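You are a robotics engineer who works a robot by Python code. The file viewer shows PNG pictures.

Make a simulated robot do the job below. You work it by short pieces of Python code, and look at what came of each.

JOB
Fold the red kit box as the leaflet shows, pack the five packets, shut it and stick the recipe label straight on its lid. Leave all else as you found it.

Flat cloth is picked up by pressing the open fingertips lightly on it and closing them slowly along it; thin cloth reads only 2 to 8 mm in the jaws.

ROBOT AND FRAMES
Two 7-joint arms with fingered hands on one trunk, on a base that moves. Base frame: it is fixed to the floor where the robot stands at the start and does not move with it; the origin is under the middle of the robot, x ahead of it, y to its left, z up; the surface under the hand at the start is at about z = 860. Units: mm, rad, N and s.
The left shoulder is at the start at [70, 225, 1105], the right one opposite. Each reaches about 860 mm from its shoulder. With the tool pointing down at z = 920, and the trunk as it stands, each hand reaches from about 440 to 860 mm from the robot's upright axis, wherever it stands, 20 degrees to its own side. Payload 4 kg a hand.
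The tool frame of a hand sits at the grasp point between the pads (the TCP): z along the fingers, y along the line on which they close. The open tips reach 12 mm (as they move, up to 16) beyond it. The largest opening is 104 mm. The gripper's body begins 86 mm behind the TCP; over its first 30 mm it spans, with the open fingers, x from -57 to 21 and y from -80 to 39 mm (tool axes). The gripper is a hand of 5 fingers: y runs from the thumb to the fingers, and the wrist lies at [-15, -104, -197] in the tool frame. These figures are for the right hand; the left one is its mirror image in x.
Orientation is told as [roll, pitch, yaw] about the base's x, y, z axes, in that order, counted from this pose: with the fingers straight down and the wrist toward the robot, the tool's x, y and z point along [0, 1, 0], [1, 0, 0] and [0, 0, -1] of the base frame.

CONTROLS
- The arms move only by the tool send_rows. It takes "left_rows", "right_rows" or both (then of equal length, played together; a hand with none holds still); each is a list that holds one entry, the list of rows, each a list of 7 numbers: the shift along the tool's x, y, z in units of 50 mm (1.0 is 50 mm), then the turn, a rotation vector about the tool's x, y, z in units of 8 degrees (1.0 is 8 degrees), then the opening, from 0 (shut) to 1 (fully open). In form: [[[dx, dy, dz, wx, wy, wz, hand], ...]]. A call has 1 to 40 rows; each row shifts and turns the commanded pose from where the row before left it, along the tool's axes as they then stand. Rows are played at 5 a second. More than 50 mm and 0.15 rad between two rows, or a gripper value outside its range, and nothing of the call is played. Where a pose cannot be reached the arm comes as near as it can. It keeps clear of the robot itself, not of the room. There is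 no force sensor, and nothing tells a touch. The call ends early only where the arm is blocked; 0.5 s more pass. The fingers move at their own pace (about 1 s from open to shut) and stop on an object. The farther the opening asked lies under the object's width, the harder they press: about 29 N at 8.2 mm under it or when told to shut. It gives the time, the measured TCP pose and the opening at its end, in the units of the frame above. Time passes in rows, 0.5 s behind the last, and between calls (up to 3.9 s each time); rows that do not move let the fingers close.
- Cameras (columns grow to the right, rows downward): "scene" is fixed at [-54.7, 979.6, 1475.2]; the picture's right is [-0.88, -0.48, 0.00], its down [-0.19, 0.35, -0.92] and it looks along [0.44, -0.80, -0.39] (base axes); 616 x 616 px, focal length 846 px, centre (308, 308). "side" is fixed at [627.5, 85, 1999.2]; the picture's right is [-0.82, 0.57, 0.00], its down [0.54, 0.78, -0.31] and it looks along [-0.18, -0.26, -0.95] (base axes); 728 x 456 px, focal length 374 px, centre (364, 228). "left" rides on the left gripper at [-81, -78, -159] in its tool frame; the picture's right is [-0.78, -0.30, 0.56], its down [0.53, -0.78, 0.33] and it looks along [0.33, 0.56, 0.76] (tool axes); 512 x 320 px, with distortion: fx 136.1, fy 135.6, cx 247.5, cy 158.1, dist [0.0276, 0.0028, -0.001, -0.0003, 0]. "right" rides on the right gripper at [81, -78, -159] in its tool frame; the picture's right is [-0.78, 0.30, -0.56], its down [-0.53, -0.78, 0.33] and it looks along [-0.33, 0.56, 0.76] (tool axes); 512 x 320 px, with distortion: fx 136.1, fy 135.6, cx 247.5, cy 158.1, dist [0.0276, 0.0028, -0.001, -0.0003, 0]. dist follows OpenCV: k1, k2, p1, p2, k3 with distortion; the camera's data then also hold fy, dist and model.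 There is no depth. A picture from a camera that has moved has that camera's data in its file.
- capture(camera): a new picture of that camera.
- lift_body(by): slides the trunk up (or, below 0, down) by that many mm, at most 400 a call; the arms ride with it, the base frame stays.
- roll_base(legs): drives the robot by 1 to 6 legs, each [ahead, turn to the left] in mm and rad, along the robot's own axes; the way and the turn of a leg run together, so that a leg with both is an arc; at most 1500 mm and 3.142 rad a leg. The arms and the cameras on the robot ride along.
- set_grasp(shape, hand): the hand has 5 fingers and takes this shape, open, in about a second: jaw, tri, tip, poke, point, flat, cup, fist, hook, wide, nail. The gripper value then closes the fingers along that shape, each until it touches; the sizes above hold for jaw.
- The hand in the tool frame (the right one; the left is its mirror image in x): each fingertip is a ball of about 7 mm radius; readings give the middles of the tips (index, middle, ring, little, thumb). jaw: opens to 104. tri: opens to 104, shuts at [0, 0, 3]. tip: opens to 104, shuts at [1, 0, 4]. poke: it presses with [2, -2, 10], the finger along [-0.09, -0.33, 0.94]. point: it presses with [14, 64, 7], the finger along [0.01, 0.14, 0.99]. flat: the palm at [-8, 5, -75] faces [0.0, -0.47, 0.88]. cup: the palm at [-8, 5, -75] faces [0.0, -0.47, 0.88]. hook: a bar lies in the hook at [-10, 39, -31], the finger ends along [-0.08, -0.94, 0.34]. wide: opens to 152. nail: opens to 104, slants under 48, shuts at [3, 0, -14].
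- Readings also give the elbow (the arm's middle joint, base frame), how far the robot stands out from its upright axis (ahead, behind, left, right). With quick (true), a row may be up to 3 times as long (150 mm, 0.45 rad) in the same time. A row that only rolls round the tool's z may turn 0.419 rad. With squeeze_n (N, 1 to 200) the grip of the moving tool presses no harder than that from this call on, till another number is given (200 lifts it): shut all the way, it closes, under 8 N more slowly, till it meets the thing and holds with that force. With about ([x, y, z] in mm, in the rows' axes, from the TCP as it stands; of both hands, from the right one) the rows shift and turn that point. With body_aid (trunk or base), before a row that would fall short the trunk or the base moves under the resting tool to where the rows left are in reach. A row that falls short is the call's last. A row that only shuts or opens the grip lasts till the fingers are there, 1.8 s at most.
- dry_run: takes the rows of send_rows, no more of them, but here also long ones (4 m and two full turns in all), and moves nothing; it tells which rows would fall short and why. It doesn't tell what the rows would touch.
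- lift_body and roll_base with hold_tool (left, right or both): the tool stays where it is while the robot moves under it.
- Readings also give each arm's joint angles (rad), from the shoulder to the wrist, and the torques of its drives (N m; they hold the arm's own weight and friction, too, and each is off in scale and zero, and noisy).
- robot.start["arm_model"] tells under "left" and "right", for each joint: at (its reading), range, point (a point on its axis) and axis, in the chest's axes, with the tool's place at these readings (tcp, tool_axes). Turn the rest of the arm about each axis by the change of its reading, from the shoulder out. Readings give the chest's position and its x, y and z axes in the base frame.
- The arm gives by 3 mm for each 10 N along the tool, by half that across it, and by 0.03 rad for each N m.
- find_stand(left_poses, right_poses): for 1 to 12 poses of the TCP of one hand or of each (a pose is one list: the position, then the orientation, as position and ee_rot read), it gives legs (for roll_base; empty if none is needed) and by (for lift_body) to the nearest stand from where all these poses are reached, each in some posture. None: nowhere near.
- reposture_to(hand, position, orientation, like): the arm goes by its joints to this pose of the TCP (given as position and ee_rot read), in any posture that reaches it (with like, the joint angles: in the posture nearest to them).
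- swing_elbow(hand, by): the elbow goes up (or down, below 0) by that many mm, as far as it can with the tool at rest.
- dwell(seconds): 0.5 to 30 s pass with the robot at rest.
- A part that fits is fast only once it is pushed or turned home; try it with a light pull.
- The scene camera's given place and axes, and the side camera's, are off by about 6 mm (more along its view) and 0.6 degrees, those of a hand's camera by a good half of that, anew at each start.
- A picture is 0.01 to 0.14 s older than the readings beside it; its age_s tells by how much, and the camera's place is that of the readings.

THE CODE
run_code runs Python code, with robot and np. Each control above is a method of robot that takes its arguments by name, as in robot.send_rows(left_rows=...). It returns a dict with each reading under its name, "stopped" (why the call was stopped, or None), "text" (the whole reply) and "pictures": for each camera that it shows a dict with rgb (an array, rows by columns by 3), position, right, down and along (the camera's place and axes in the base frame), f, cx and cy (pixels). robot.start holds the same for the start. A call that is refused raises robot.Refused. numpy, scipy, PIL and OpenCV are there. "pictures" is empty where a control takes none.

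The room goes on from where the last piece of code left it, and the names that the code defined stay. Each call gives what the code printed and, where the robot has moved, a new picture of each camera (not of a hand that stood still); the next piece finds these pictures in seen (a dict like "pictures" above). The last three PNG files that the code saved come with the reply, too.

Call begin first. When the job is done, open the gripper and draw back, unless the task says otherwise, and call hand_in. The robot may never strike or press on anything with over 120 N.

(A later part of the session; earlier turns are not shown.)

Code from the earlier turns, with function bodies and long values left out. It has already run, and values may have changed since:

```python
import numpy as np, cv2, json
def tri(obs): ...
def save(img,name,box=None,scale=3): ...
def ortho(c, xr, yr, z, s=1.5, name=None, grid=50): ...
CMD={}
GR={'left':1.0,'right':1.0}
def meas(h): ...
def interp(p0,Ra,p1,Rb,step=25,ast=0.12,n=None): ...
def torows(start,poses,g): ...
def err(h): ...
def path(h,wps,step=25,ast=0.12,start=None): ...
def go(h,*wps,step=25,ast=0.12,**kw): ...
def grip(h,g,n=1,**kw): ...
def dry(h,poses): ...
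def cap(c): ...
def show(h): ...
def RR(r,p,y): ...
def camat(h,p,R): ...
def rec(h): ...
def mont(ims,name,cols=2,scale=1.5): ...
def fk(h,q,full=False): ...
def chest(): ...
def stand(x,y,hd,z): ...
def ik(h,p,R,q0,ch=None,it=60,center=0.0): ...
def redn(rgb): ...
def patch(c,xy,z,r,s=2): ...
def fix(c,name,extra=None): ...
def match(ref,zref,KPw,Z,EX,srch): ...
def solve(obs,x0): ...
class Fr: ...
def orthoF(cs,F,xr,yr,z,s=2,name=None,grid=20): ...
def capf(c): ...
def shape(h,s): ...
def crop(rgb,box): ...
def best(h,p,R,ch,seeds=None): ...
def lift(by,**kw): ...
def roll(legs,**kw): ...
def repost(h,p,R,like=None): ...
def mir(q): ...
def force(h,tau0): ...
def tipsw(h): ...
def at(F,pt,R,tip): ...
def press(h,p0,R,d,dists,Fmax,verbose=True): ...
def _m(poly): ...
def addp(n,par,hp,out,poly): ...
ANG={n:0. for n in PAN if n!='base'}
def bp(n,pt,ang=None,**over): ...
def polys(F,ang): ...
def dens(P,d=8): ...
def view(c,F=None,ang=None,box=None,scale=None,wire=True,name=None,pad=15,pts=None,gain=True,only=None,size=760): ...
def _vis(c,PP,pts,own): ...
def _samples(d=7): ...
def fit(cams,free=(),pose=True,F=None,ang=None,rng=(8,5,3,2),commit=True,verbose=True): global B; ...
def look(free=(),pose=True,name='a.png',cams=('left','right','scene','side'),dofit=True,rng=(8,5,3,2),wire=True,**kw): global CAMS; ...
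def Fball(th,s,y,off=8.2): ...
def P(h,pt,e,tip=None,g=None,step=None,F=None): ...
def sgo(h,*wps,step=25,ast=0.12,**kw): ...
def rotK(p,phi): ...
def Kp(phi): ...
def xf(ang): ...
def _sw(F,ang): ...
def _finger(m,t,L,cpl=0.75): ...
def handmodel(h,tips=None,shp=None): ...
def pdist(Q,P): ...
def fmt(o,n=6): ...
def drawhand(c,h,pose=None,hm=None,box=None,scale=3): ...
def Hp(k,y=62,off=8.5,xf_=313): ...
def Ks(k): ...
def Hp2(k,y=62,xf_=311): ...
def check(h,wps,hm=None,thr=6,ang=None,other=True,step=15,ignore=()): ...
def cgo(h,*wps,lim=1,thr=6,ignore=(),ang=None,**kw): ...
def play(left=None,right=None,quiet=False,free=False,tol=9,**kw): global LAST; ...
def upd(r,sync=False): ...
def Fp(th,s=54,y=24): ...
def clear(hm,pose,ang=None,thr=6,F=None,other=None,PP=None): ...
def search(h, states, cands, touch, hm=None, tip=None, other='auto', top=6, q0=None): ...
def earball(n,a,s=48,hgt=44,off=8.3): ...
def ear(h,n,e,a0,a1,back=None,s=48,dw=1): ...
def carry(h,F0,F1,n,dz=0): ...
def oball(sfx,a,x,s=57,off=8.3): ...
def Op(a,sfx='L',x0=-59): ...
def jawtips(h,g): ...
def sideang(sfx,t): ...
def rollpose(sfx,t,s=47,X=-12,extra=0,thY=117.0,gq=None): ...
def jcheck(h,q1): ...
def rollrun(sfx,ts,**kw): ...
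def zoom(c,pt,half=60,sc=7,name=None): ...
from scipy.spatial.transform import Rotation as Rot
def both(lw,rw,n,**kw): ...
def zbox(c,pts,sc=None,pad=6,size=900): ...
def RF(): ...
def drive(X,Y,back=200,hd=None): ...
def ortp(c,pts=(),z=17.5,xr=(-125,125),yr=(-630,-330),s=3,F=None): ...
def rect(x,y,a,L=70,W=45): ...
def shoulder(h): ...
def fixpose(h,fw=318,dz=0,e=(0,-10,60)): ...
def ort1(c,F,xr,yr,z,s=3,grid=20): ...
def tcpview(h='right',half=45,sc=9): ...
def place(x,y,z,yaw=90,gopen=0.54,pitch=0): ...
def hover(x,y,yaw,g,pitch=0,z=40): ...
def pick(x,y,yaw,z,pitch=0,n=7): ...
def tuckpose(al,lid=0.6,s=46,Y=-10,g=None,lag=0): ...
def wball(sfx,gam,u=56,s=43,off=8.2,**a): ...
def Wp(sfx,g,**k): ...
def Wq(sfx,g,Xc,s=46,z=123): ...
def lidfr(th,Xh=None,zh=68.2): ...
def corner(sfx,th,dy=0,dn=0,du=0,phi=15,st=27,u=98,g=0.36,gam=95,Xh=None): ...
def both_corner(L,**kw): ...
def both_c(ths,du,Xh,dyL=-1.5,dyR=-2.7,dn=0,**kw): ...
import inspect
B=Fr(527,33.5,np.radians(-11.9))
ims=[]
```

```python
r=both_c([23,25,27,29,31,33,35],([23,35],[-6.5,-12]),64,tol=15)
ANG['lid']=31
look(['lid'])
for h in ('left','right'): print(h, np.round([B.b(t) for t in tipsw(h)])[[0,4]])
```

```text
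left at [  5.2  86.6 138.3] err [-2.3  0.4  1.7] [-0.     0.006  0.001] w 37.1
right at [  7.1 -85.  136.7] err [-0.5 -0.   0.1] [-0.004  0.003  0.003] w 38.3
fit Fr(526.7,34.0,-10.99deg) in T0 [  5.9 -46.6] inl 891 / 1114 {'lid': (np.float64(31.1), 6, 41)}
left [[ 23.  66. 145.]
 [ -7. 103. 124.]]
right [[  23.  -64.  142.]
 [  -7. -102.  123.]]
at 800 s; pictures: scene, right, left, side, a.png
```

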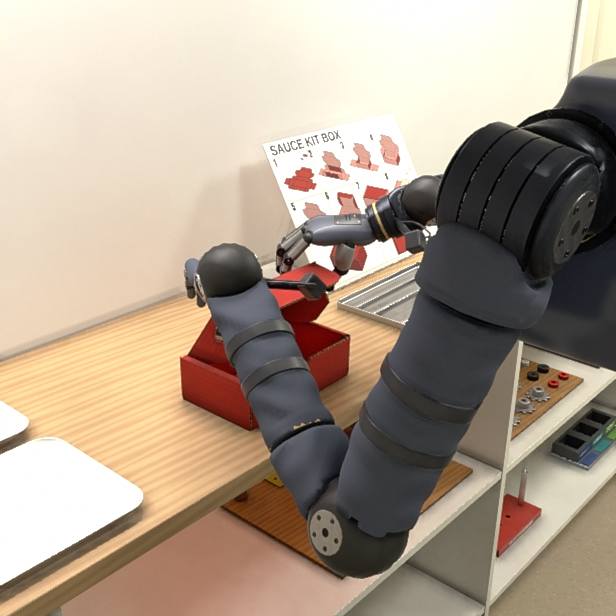

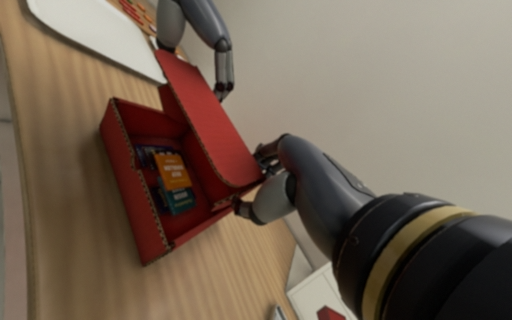

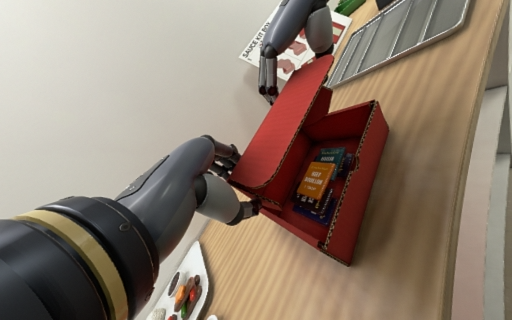

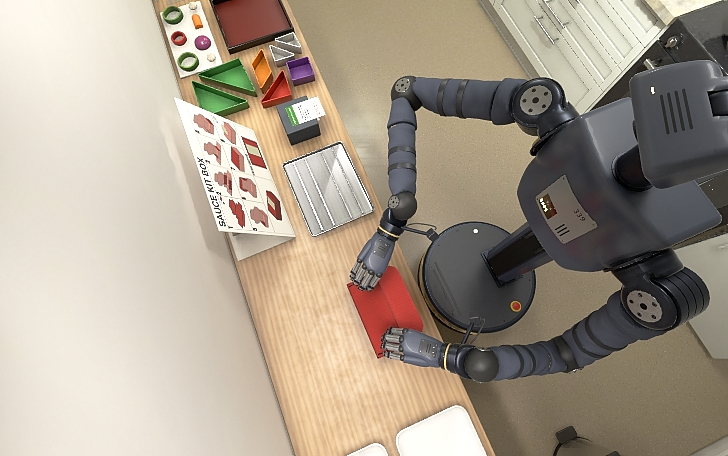

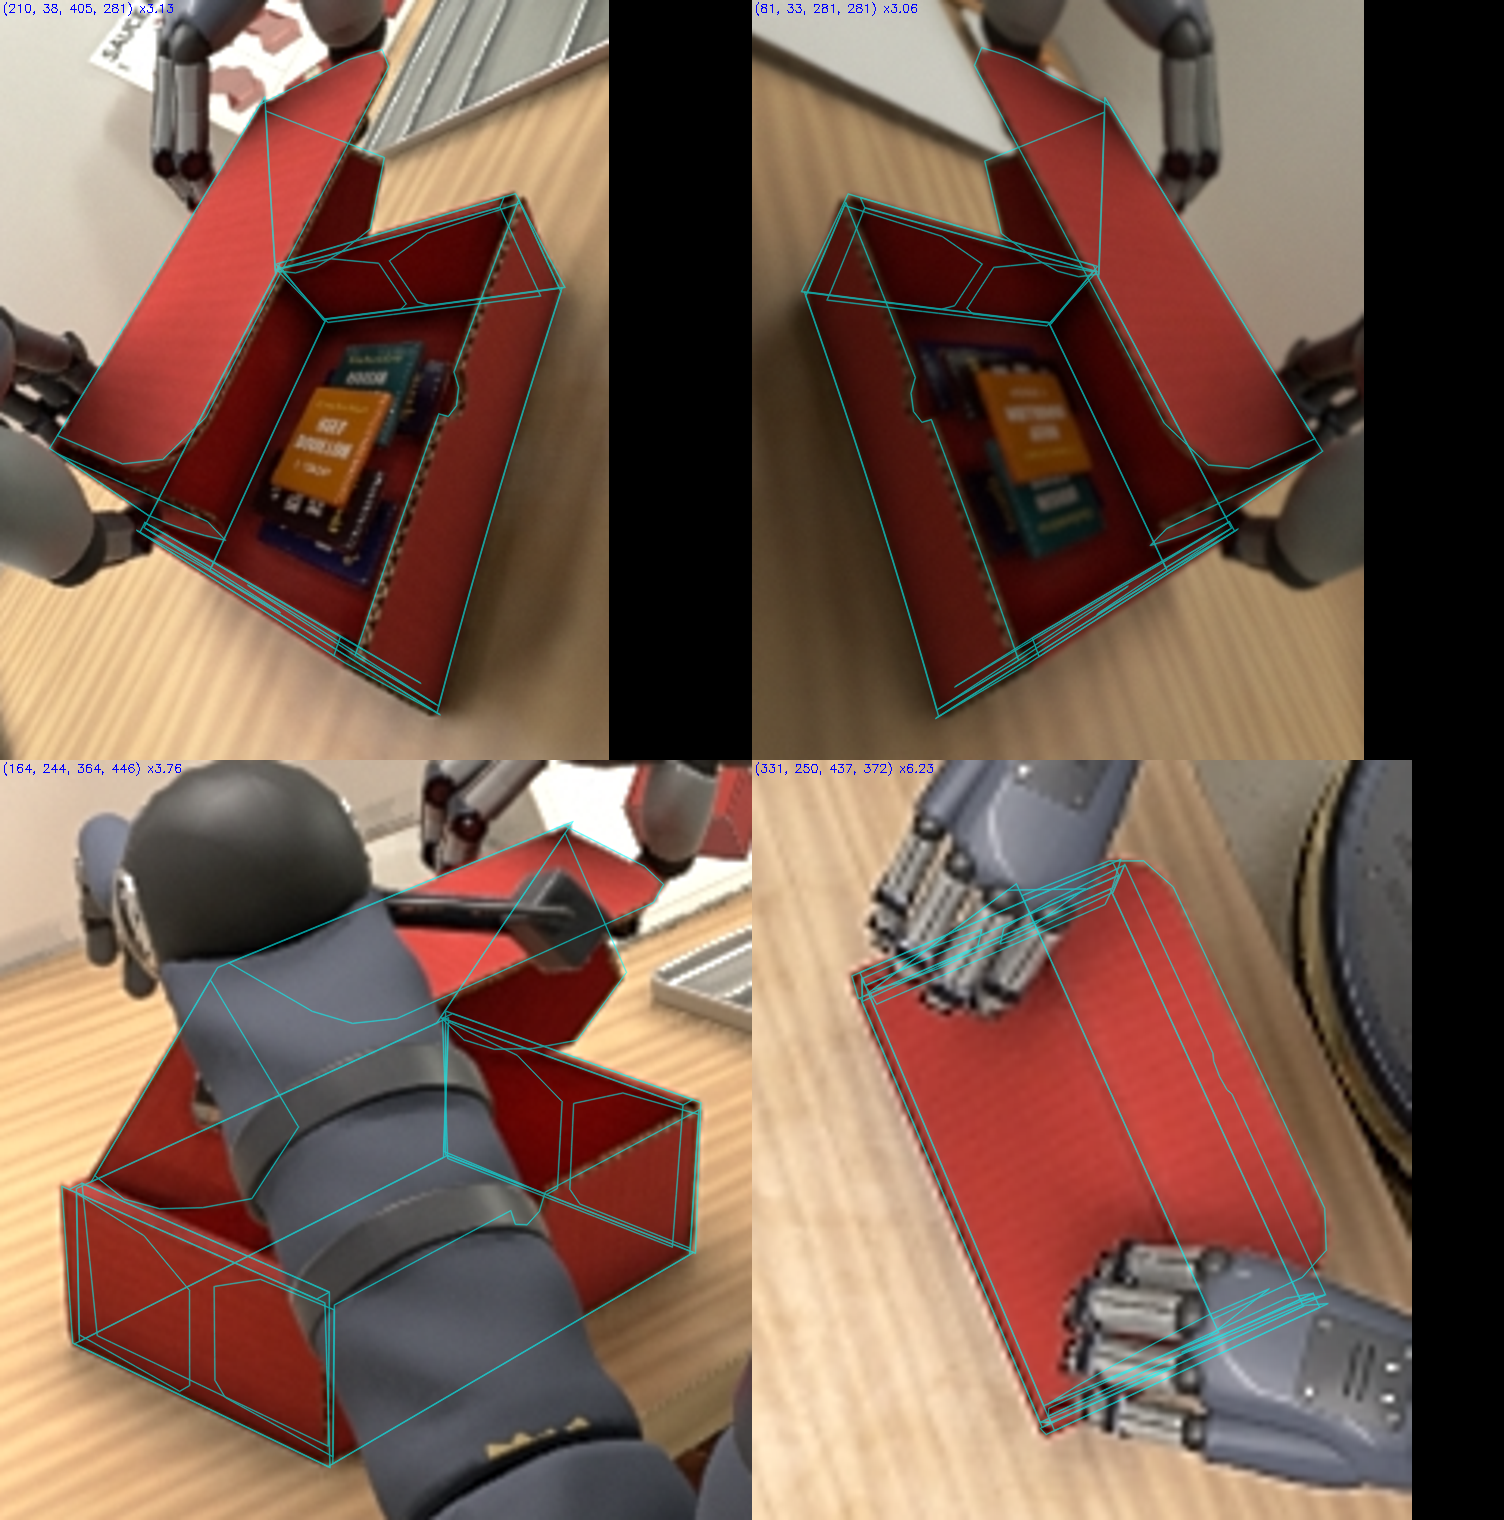

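```python
for sfx,h,dy in (('L','left',-1.5),('R','right',-2.7)):
    w=corner(sfx,33,dy=dy,du=-12,Xh=64)[0]
    print(h,np.round(B.b(w[0])-B.b(CMD[h][0]),1))
r=both_c([36,39,42,45,48,51,54,57],([36,45,57],[-13,-15,-15]),64,tol=15)
ANG['lid']=54
look(['lid'])
for h in ('left','right'): print(h, np.round([B.b(t) for t in tipsw(h)])[[0,4]])
```

```text
left [-1.1  0.1  1.9]
right [0.5 0.1 1.9]
left at [-14.6  84.7 109. ] err [-3.2 -1.5  0.2] [ 0.001 -0.002  0.001] w 38.3
right at [-11.6 -86.4 109.4] err [-0.1 -1.4  0.6] [-0.001  0.001  0.002] w 34.1
fit Fr(526.1,33.3,-10.39deg) in T0 [  5.4 -47.4] inl 766 / 1092 {'lid': (np.float64(54.6), 10, 48)}
left [[ -3.  65. 120.]
 [-22. 103.  89.]]
right [[  -2.  -64.  120.]
 [ -21. -101.   91.]]
at 803 s; pictures: scene, right, left, side, a.png
```

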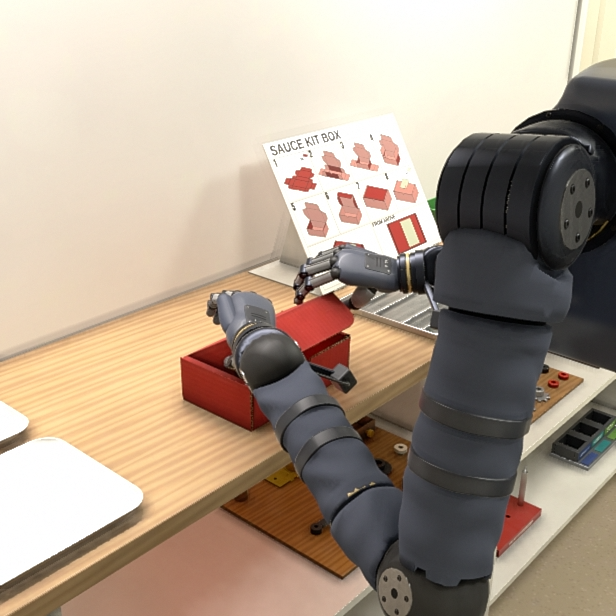

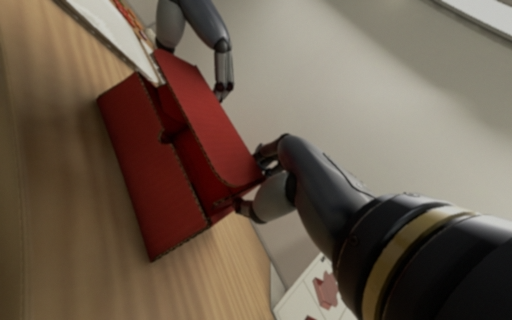

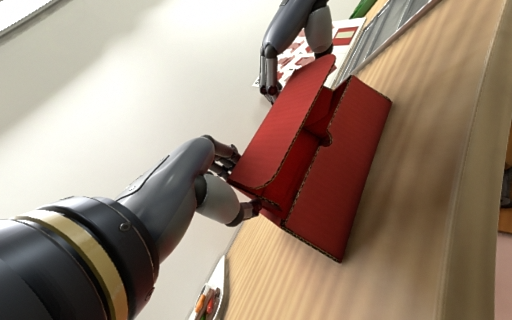

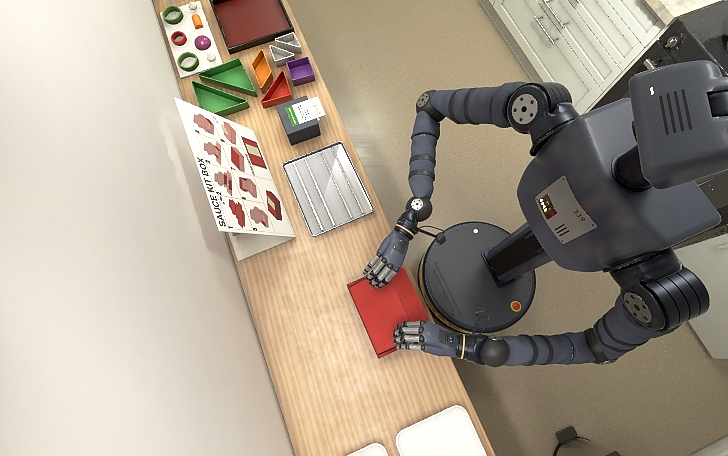

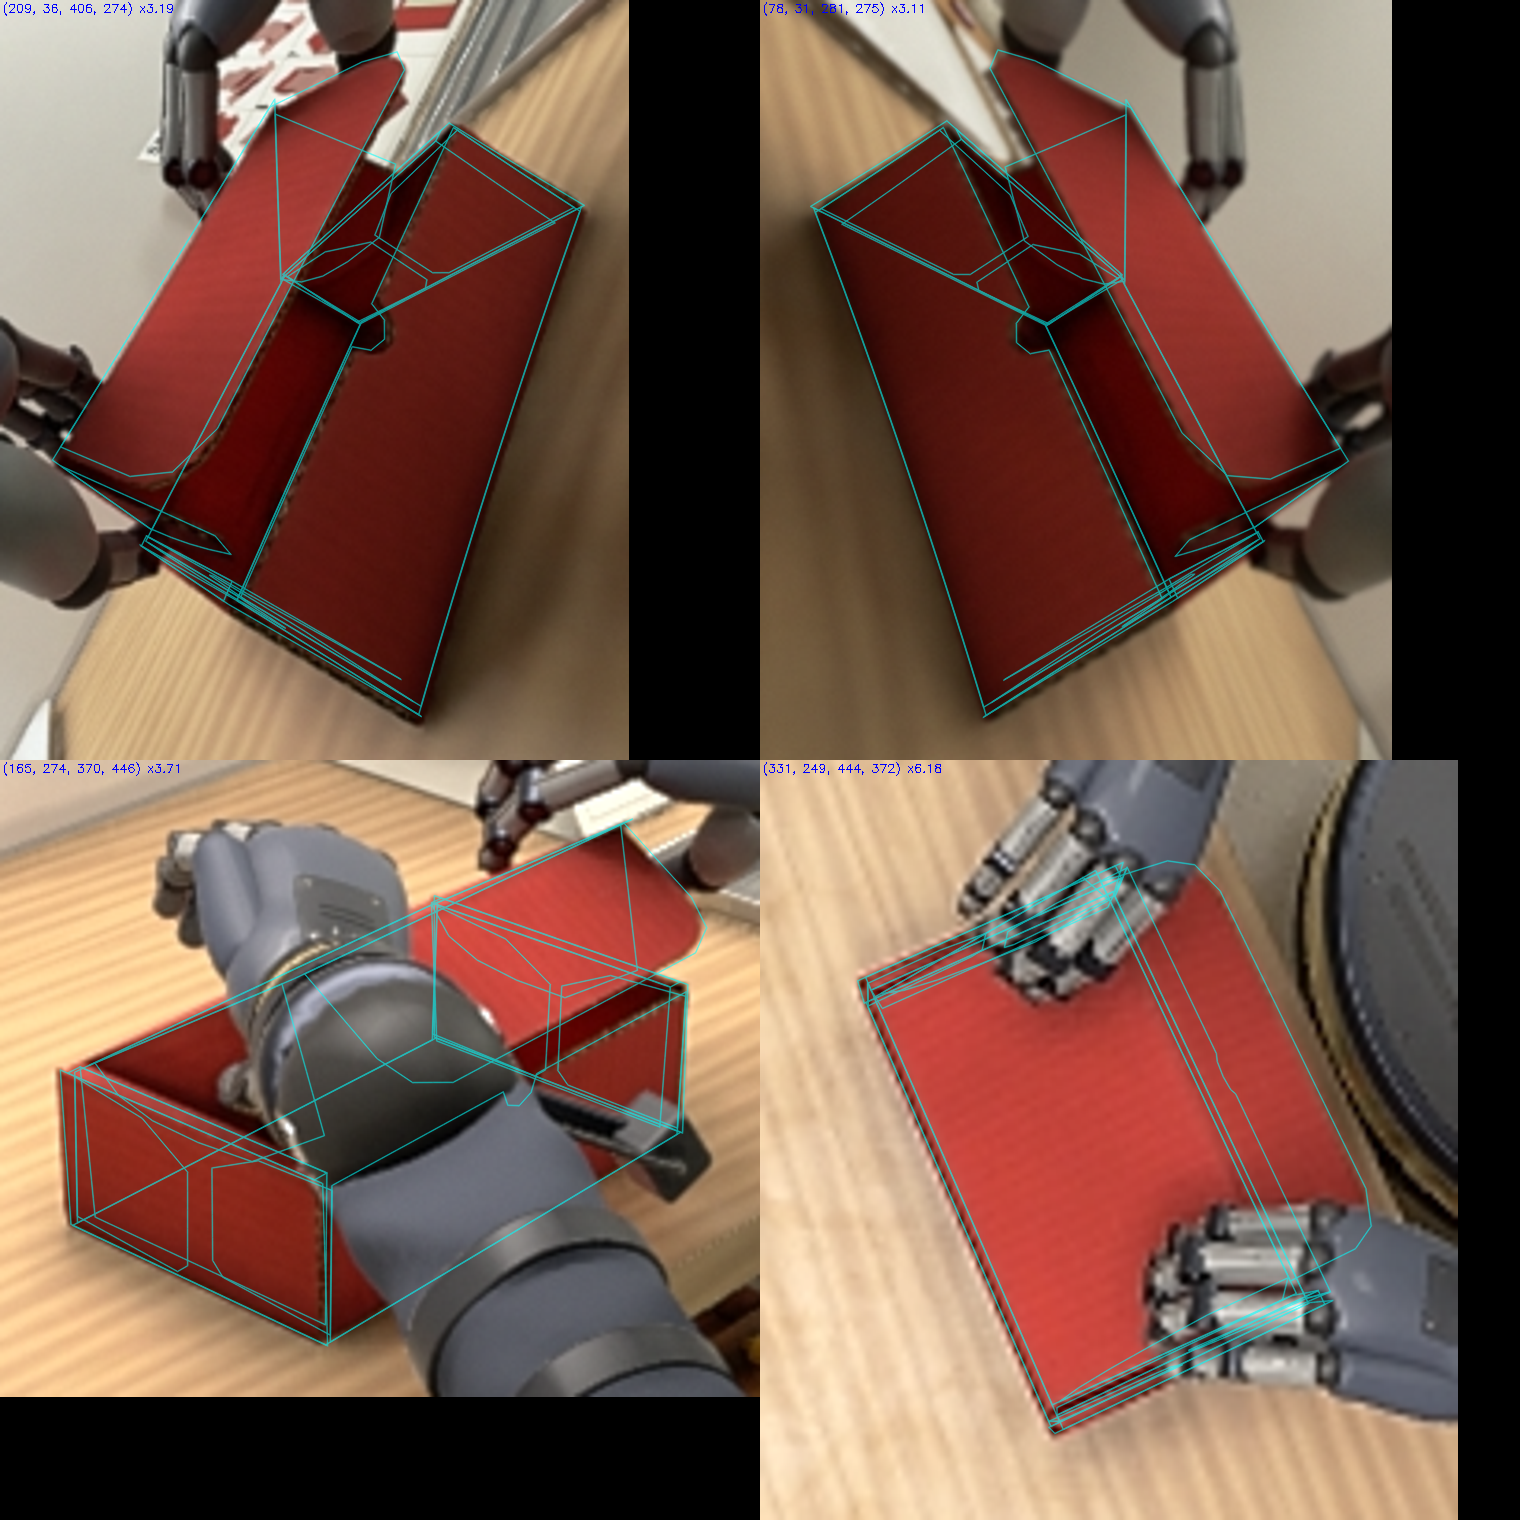

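```python
def sh(h,d,F=None,g=None):
    F=F or B
    return (CMD[h][0]+F.R@np.array(d,float),CMD[h][1],GR[h] if g is None else g)
r=both(sh('left',[0,14,0]),sh('right',[0,-14,0]),4,tol=15)
r=both(sh('left',[12,0,16]),sh('right',[12,0,16]),5,tol=15)
ANG['lid']=45; ANG['wL']=88; ANG['wR']=88
look(['lid','tuck'])
for h in ('left','right'): print(h, np.round([B.b(t) for t in tipsw(h)])[[0,4]])
```

```text
left at [ -9.9 102.  109.4] err [0.1 0.9 0.6] [0.001 0.    0.   ] w 36.9
right at [-11.5 -99.7 109.8] err [ 0.4 -1.6  1. ] [-0.002  0.002  0.002] w 37.1
left at [  1.3  99.6 124.9] err [-0.6 -1.5  0.1] [0.001 0.    0.   ] w 35.1
right at [  0.6 -98.4 127. ] err [ 0.5 -0.3  2.2] [-0.004  0.001  0.004] w 37.1
fit Fr(525.8,34.6,-10.52deg) in T0 [  4.8 -46.2] inl 908 / 1182 {'lid': (np.float64(41.9), 51, 80), 'tuck': (np.float64(65.4), 190, 212)}
left [[ 12.  76. 137.]
 [ -7. 114. 106.]]
right [[  13.  -78.  138.]
 [  -8. -117.  107.]]
at 805 s; pictures: scene, right, left, side, a.png
```

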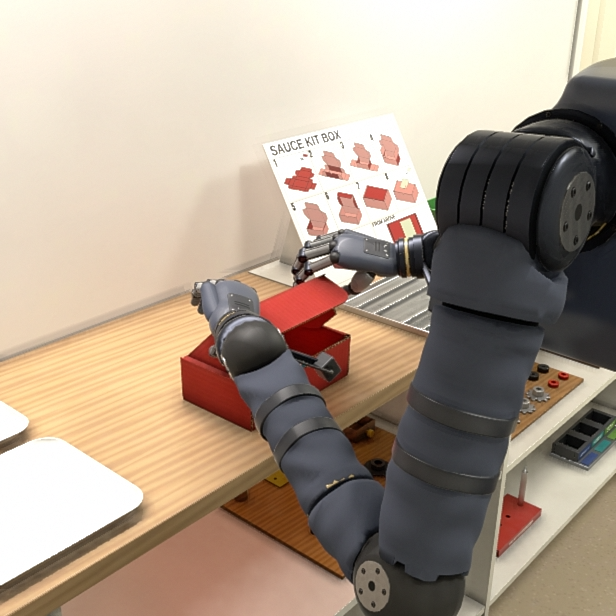

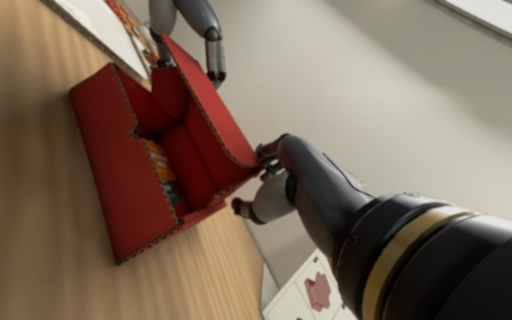

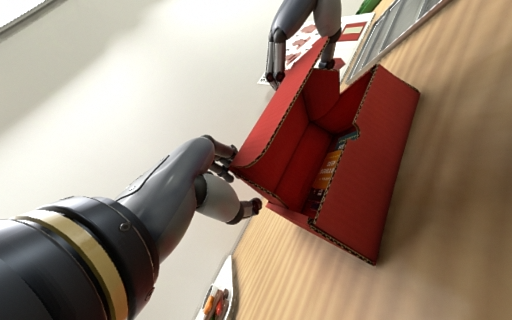

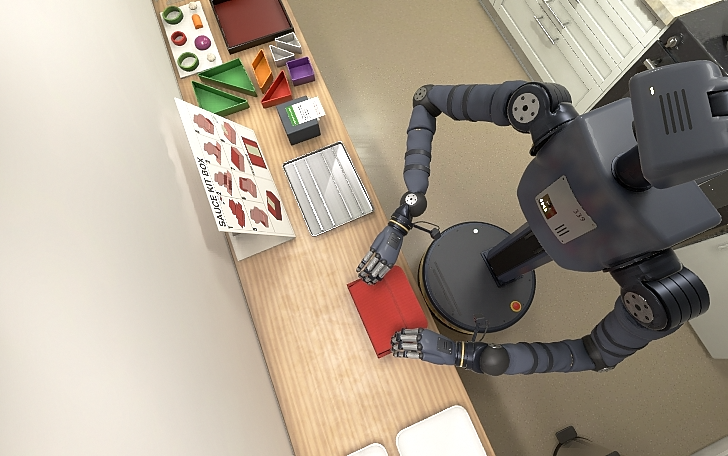

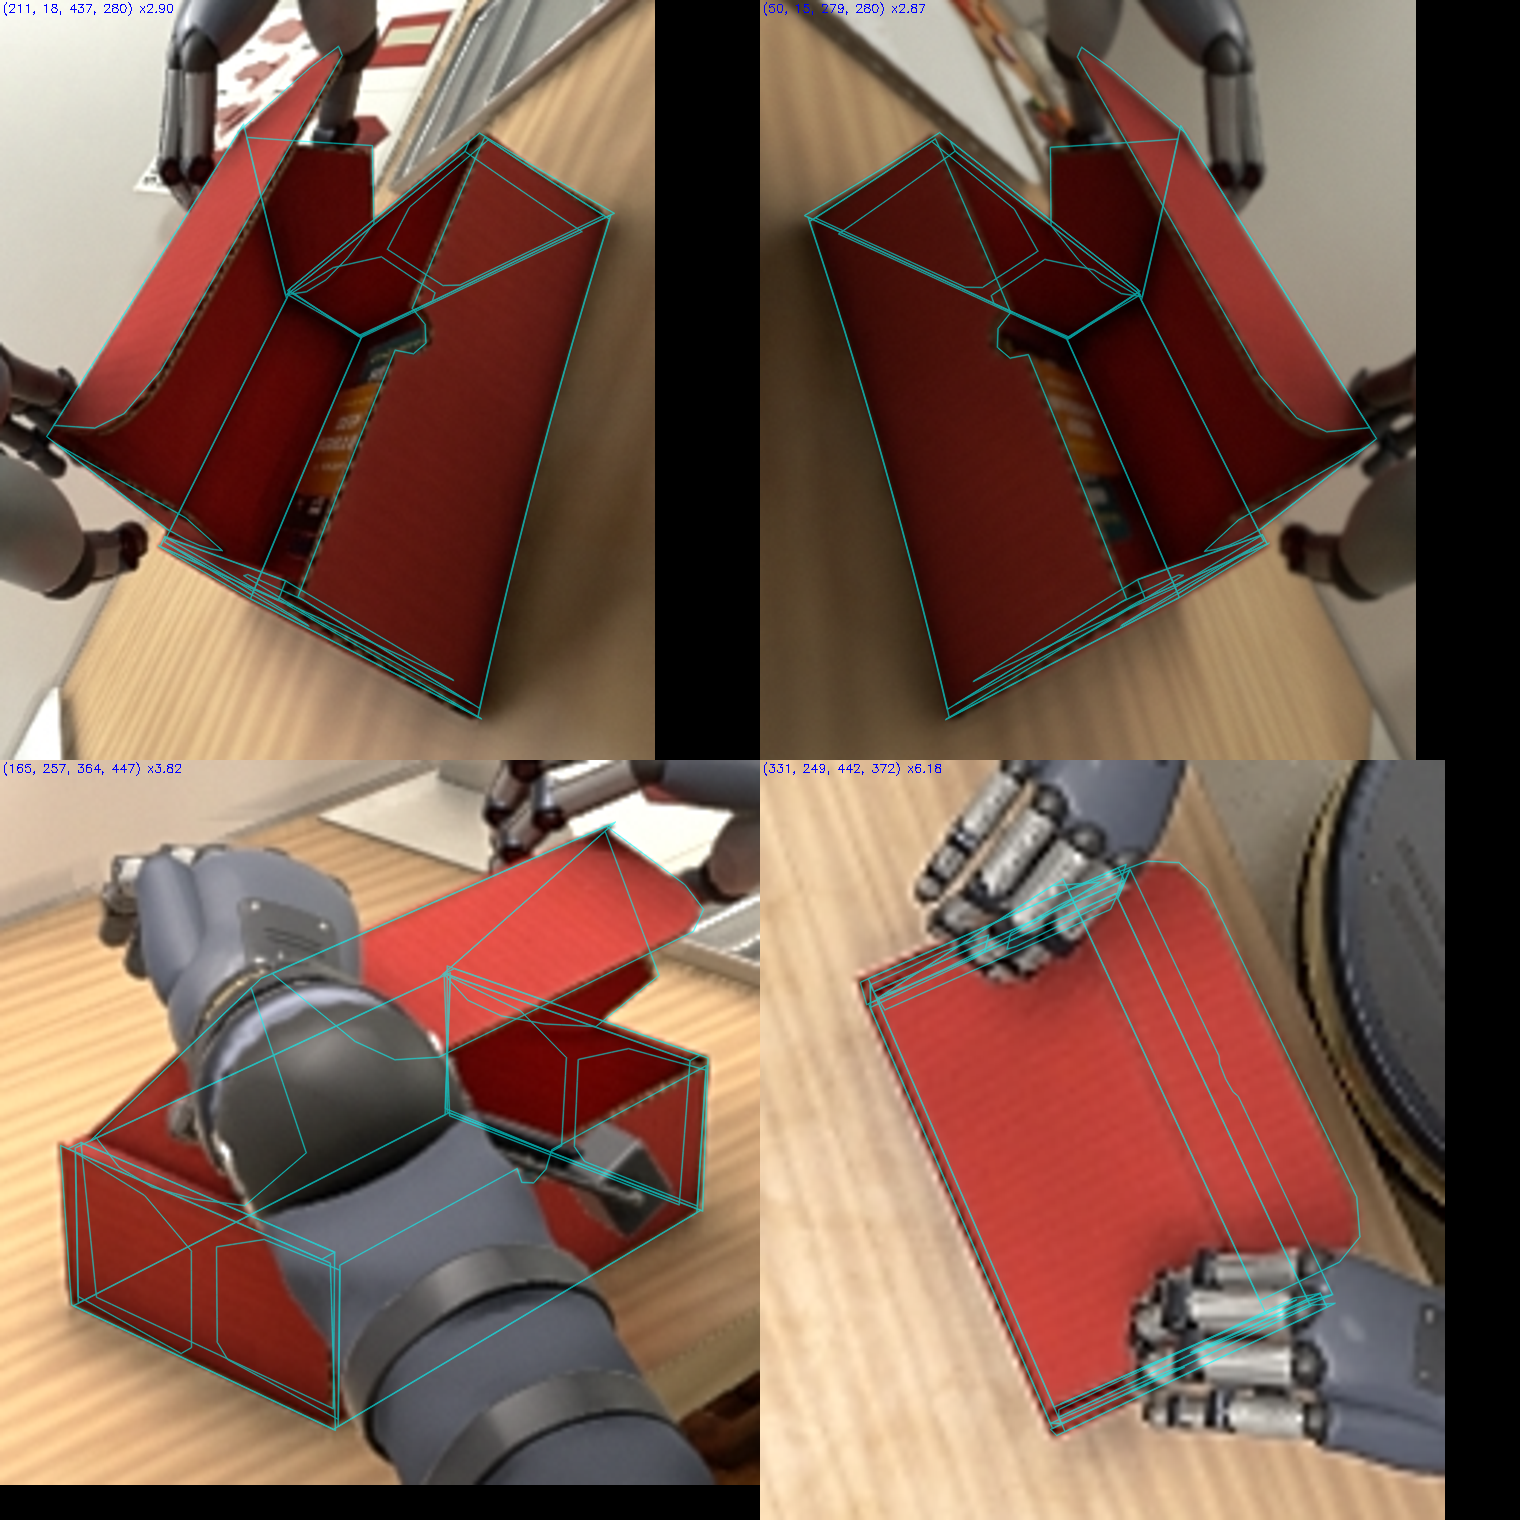

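```python
r=both(sh('left',[13,0,9]),sh('right',[13,0,9]),5,tol=15)
ANG['lid']=36
look(['lid'])
H,eu,en=lidfr(ANG['lid'],64)
for h in ('left','right'): t=B.b(tipsw(h)[0]); print(h, np.round(t), (t-H)@eu,(t-H)@en)
```

```text
left at [ 16.3  99.4 134.6] err [ 1.  -0.4  0.8] [0.001 0.001 0.   ] w 35.1
right at [  15.3 -100.1  136. ] err [ 1.4 -0.8  2.2] [-0.003  0.     0.001] w 37.1
fit Fr(525.9,34.6,-10.55deg) in T0 [  4.9 -46.2] inl 884 / 1158 {'lid': (np.float64(41.7), 39, 80)}
left [ 26.  77. 146.] 83.43654007043472 23.72512645624592
right [ 27. -78. 147.] 83.88303905583682 24.843585058933133
at 807 s; pictures: scene, right, left, side, a.png
```

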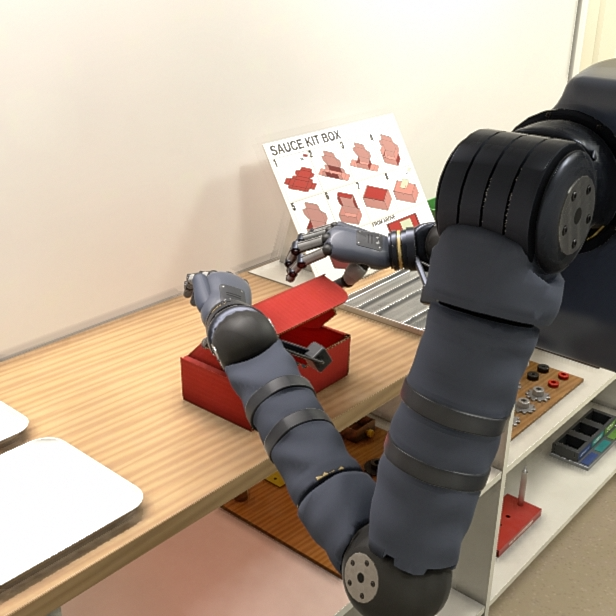

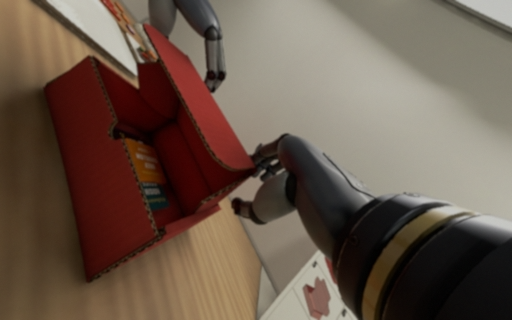

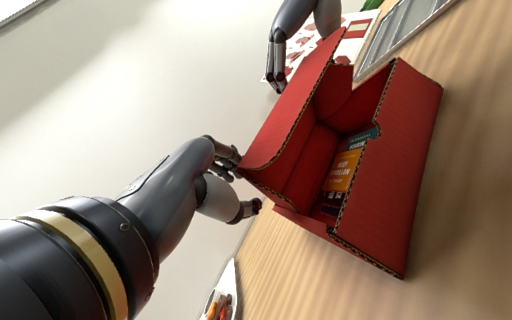

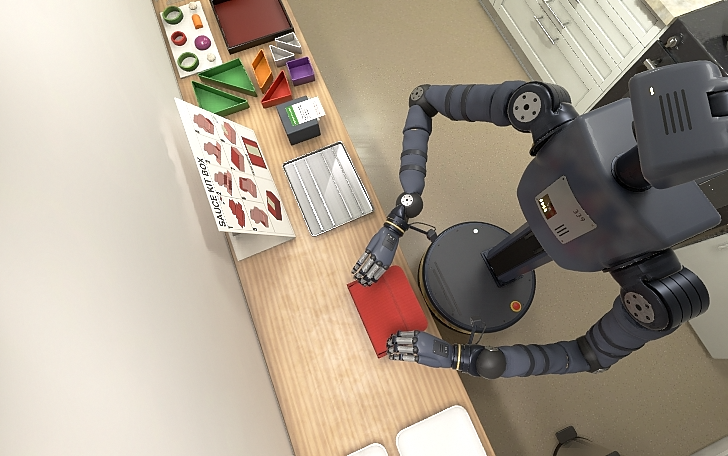

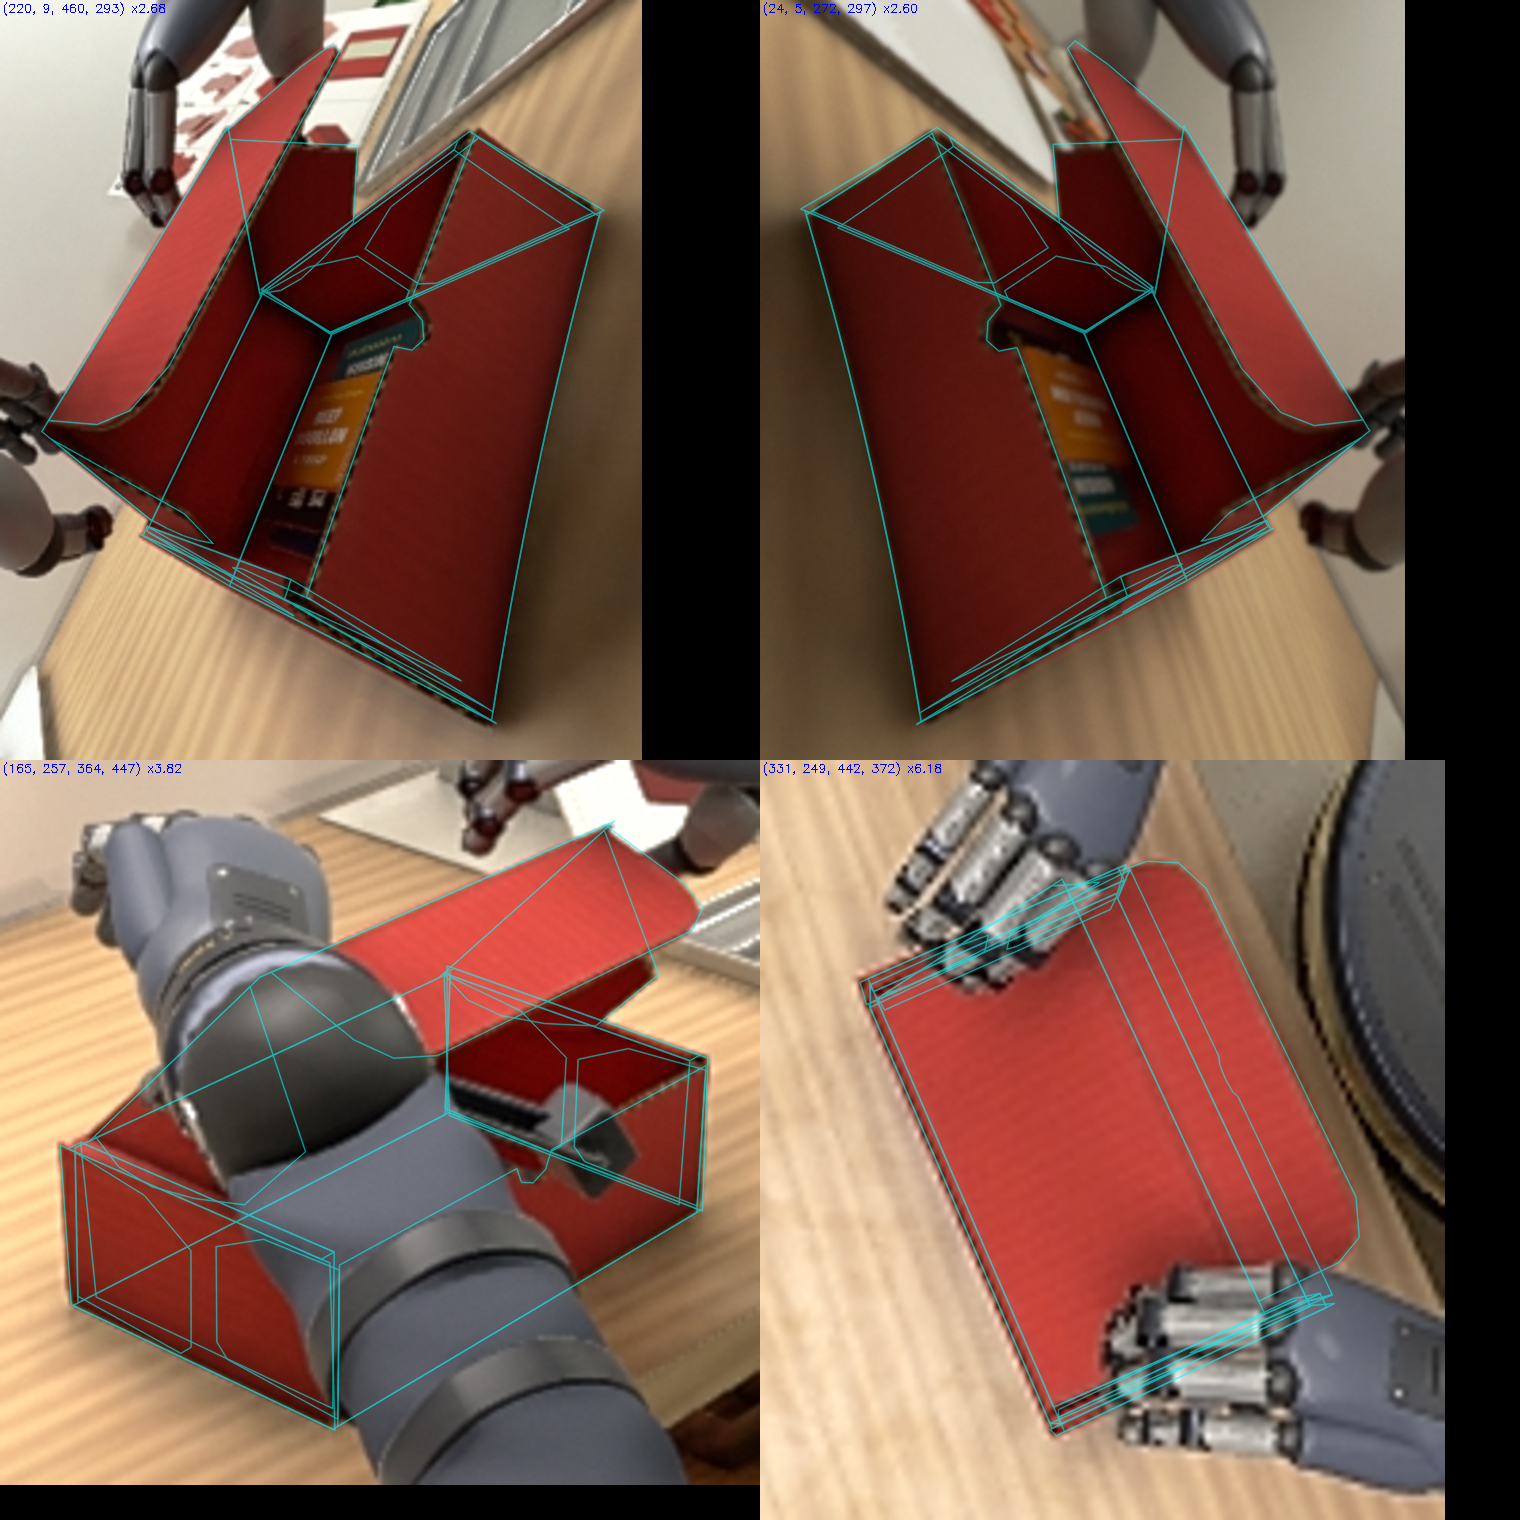

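```python
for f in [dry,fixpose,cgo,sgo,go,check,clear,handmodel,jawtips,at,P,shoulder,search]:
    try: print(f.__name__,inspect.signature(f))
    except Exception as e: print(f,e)
print(shoulder('left'),shoulder('right'))
print(np.round(jawtips('right',0.36),1),np.round(jawtips('left',0.8),1))
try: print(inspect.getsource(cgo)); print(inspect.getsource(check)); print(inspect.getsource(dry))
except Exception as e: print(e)
print(GR)
```

```text
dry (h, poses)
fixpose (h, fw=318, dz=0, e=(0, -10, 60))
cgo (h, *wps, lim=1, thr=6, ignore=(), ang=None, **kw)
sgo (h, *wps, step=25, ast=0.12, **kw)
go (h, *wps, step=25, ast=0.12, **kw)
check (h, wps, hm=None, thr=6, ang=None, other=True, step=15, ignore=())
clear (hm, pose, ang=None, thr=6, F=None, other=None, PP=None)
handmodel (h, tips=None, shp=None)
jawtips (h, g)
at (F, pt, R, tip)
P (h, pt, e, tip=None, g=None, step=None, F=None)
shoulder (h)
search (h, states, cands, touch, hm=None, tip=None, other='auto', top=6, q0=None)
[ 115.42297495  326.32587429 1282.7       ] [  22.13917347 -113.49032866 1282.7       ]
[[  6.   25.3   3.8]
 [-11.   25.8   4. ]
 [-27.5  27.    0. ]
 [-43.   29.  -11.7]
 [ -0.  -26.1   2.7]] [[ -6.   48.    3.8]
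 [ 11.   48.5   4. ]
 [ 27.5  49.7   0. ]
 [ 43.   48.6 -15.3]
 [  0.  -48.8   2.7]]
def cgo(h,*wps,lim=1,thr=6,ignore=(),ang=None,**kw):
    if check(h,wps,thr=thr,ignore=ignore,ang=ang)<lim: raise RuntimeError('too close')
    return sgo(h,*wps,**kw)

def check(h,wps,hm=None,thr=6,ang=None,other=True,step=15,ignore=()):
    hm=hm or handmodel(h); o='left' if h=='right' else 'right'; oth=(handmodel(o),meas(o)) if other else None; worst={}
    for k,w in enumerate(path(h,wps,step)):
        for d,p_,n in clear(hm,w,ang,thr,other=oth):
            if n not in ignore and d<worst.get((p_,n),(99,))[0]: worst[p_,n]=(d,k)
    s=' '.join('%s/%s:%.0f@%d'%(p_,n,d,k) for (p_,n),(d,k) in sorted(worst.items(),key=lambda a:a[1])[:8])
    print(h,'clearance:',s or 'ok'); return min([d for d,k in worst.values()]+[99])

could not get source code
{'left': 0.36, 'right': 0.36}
at 807 s; pictures: none, as the robot has not moved
```

```python
def tuckgrip(th,gam,pitch,s=32,Y=-15,g=0.42,d=(0,0,0),Xh=64):
    H,eu,en=lidfr(th,Xh); a=np.radians(th+gam); et=np.array([-np.sin(a),0,np.cos(a)]); nt=np.array([np.cos(a),0,np.sin(a)])
    C=H+130*eu; T=C+s*et+8.2*nt+np.array([0,Y,0])+np.array(d)
    R=B.r(0,pitch,0); tp=jawtips('right',g); p=B.w(T)-R@tp[4]
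    I=B.b(p+R@tp[0]); tip=C+62*et
    return (p,R,g),dict(T=np.round(T[[0,2]]),Iu=round((I-H)@eu),In=round((I-H)@en-8.2,1),tip=np.round(tip[[0,2]],1))
for th,gam,pi in [(42,66,0),(44,75,0),(46,85,-3),(48,95,-6),(50,104,-10),(55,105,-17),(60,105,-24),(63,105,-27),(66,104,-30),(70,101,-33)]:
    print(th,gam,pi,tuckgrip(th,gam,pi)[1])
Lb=[(B.w([10,190,190]),B.r(0,-15,-60),0.6),(B.w([115,150,190]),B.r(0,-10,-90),0.8),(B.w([115,20,110]),B.r(0,0,-90),0.8),(B.w([85,20,45]),B.r(0,0,-90),0.8)]
print(dry('left',Lb))
print(dry('right',[(B.w([0,-130,230]),B.r(0,-10,10),0.42),tuckgrip(42,66,0,d=(0,0,30))[0],tuckgrip(42,66,0)[0],tuckgrip(50,104,-10)[0],tuckgrip(70,101,-33)[0]]))
```

```text
42 66 0 {'T': array([-56., 163.]), 'Iu': 111, 'In': np.float64(8.0), 'tip': array([-82. , 145.6])}
44 75 0 {'T': array([-58., 153.]), 'Iu': 105, 'In': np.float64(3.7), 'tip': array([-80.5, 131.7])}
46 85 -3 {'T': array([-59., 144.]), 'Iu': 101, 'In': np.float64(2.1), 'tip': array([-76.3, 117.8])}
48 95 -6 {'T': array([-58., 135.]), 'Iu': 96, 'In': np.float64(1.3), 'tip': array([-69.9, 105.7])}
50 104 -10 {'T': array([-57., 127.]), 'Iu': 92, 'In': np.float64(2.2), 'tip': array([-62.8,  96. ])}
55 105 -17 {'T': array([-61., 115.]), 'Iu': 93, 'In': np.float64(3.5), 'tip': array([-63.7,  84.5])}
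60 105 -24 {'T': array([-65., 104.]), 'Iu': 95, 'In': np.float64(4.8), 'tip': array([-64.6,  73.3])}
63 105 -27 {'T': array([-67.,  98.]), 'Iu': 95, 'In': np.float64(4.8), 'tip': array([-64.7,  66.6])}
66 104 -30 {'T': array([-68.,  91.]), 'Iu': 95, 'In': np.float64(4.8), 'tip': array([-65.5,  60. ])}
70 101 -33 {'T': array([-71.,  82.]), 'Iu': 96, 'In': np.float64(4.2), 'tip': array([-67.9,  51.4])}
every row is in reach
left fingertips at the last pose, as now bent (base frame): [[602.0, 14.0, 901.0], [618.0, 10.0, 901.0], [635.0, 7.0, 905.0], [649.0, 3.0, 917.0], [617.0, 63.0, 902.0]]
every row is in reach
right fingertips at the last pose, as now bent (base frame): [[502.0, 30.0, 970.0], [498.0, 13.0, 971.0], [493.0, -3.0, 974.0], [485.0, -17.0, 986.0], [456.0, 32.0, 943.0]]
at 807 s; pictures: scene, side
```

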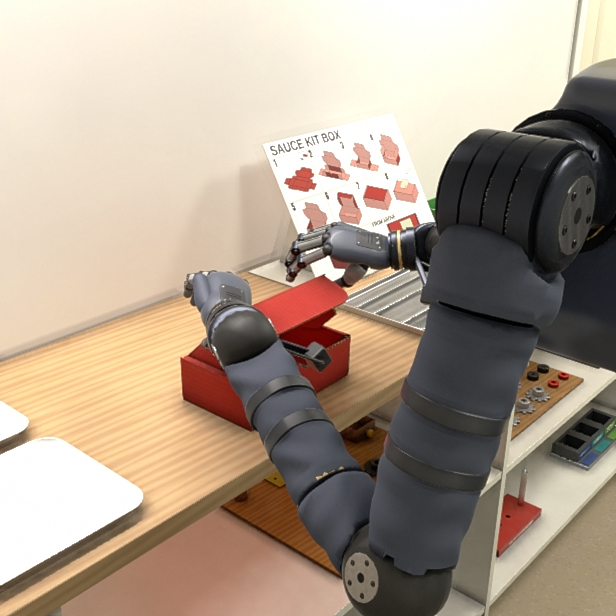

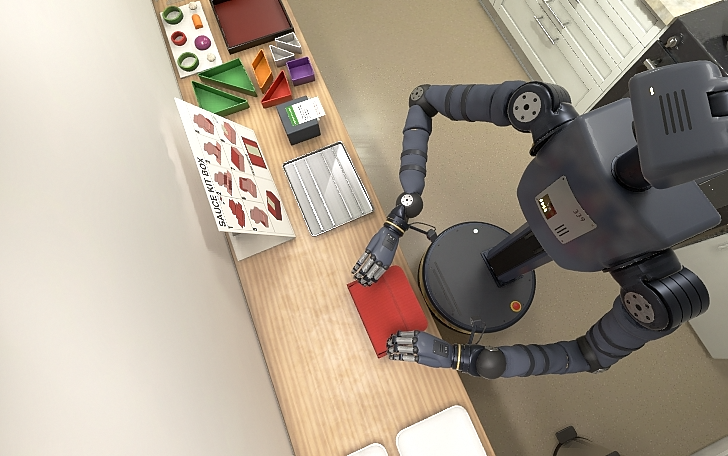

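```python
r=both(sh('left',[5,35,25]),sh('right',[5,-35,25]),4,free=True)
cgo('left',(B.w([50,170,185]),B.r(0,-15,-65),0.6),(B.w([125,120,160]),B.r(0,-5,-90),0.8),(B.w([115,25,90]),B.r(0,0,-90),0.8),free=True)
show('left')
cgo('right',(B.w([-10,-120,215]),B.r(0,-12,10),0.42),tuckgrip(42,66,0,d=(0,0,35))[0],free=True)
show('right')
look(['lid','tuck','K'])
```

```text
left at [ 19.9 133.3 158.5] err [-0.2 -1.6 -0.3] [0.002 0.001 0.001] w 35.1
right at [  20.3 -134.7  159.3] err [ 1.4 -0.4  0.5] [-0.003  0.     0.001] w 37.1
left clearance: ok
left at [113.8  26.7  90. ] err [-1.1  1.7  0. ] [-0.006  0.002 -0.005] w 82.6
left [642.7, 40.0, 950.0] [-0.002, -0.006, -1.76] q [1.072, 0.136, -0.735, 0.759, -1.843, 1.403, 1.927] elbow [410.5, 299.5, 1139.0]
right clearance: ok
right at [-27.3 -17.1 200.9] err [-0.6 -2.1  0.5] [-0.004  0.     0.001] w 43.3
right [495.9, 22.8, 1060.9] [-0.004, 0.0, -0.183] q [1.094, 0.274, -1.152, 1.936, 0.543, -1.829, 1.241] elbow [291.9, -244.4, 1145.8]
fit Fr(526.8,34.3,-10.40deg) in T0 [  5.9 -46.3] inl 722 / 854 {'lid': (np.float64(45.3), 89, 89), 'tuck': (np.float64(62.1), 82, 91), 'K': (np.float64(90.4), 41, 47)}
at 815 s; pictures: scene, right, left, side, a.png
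```

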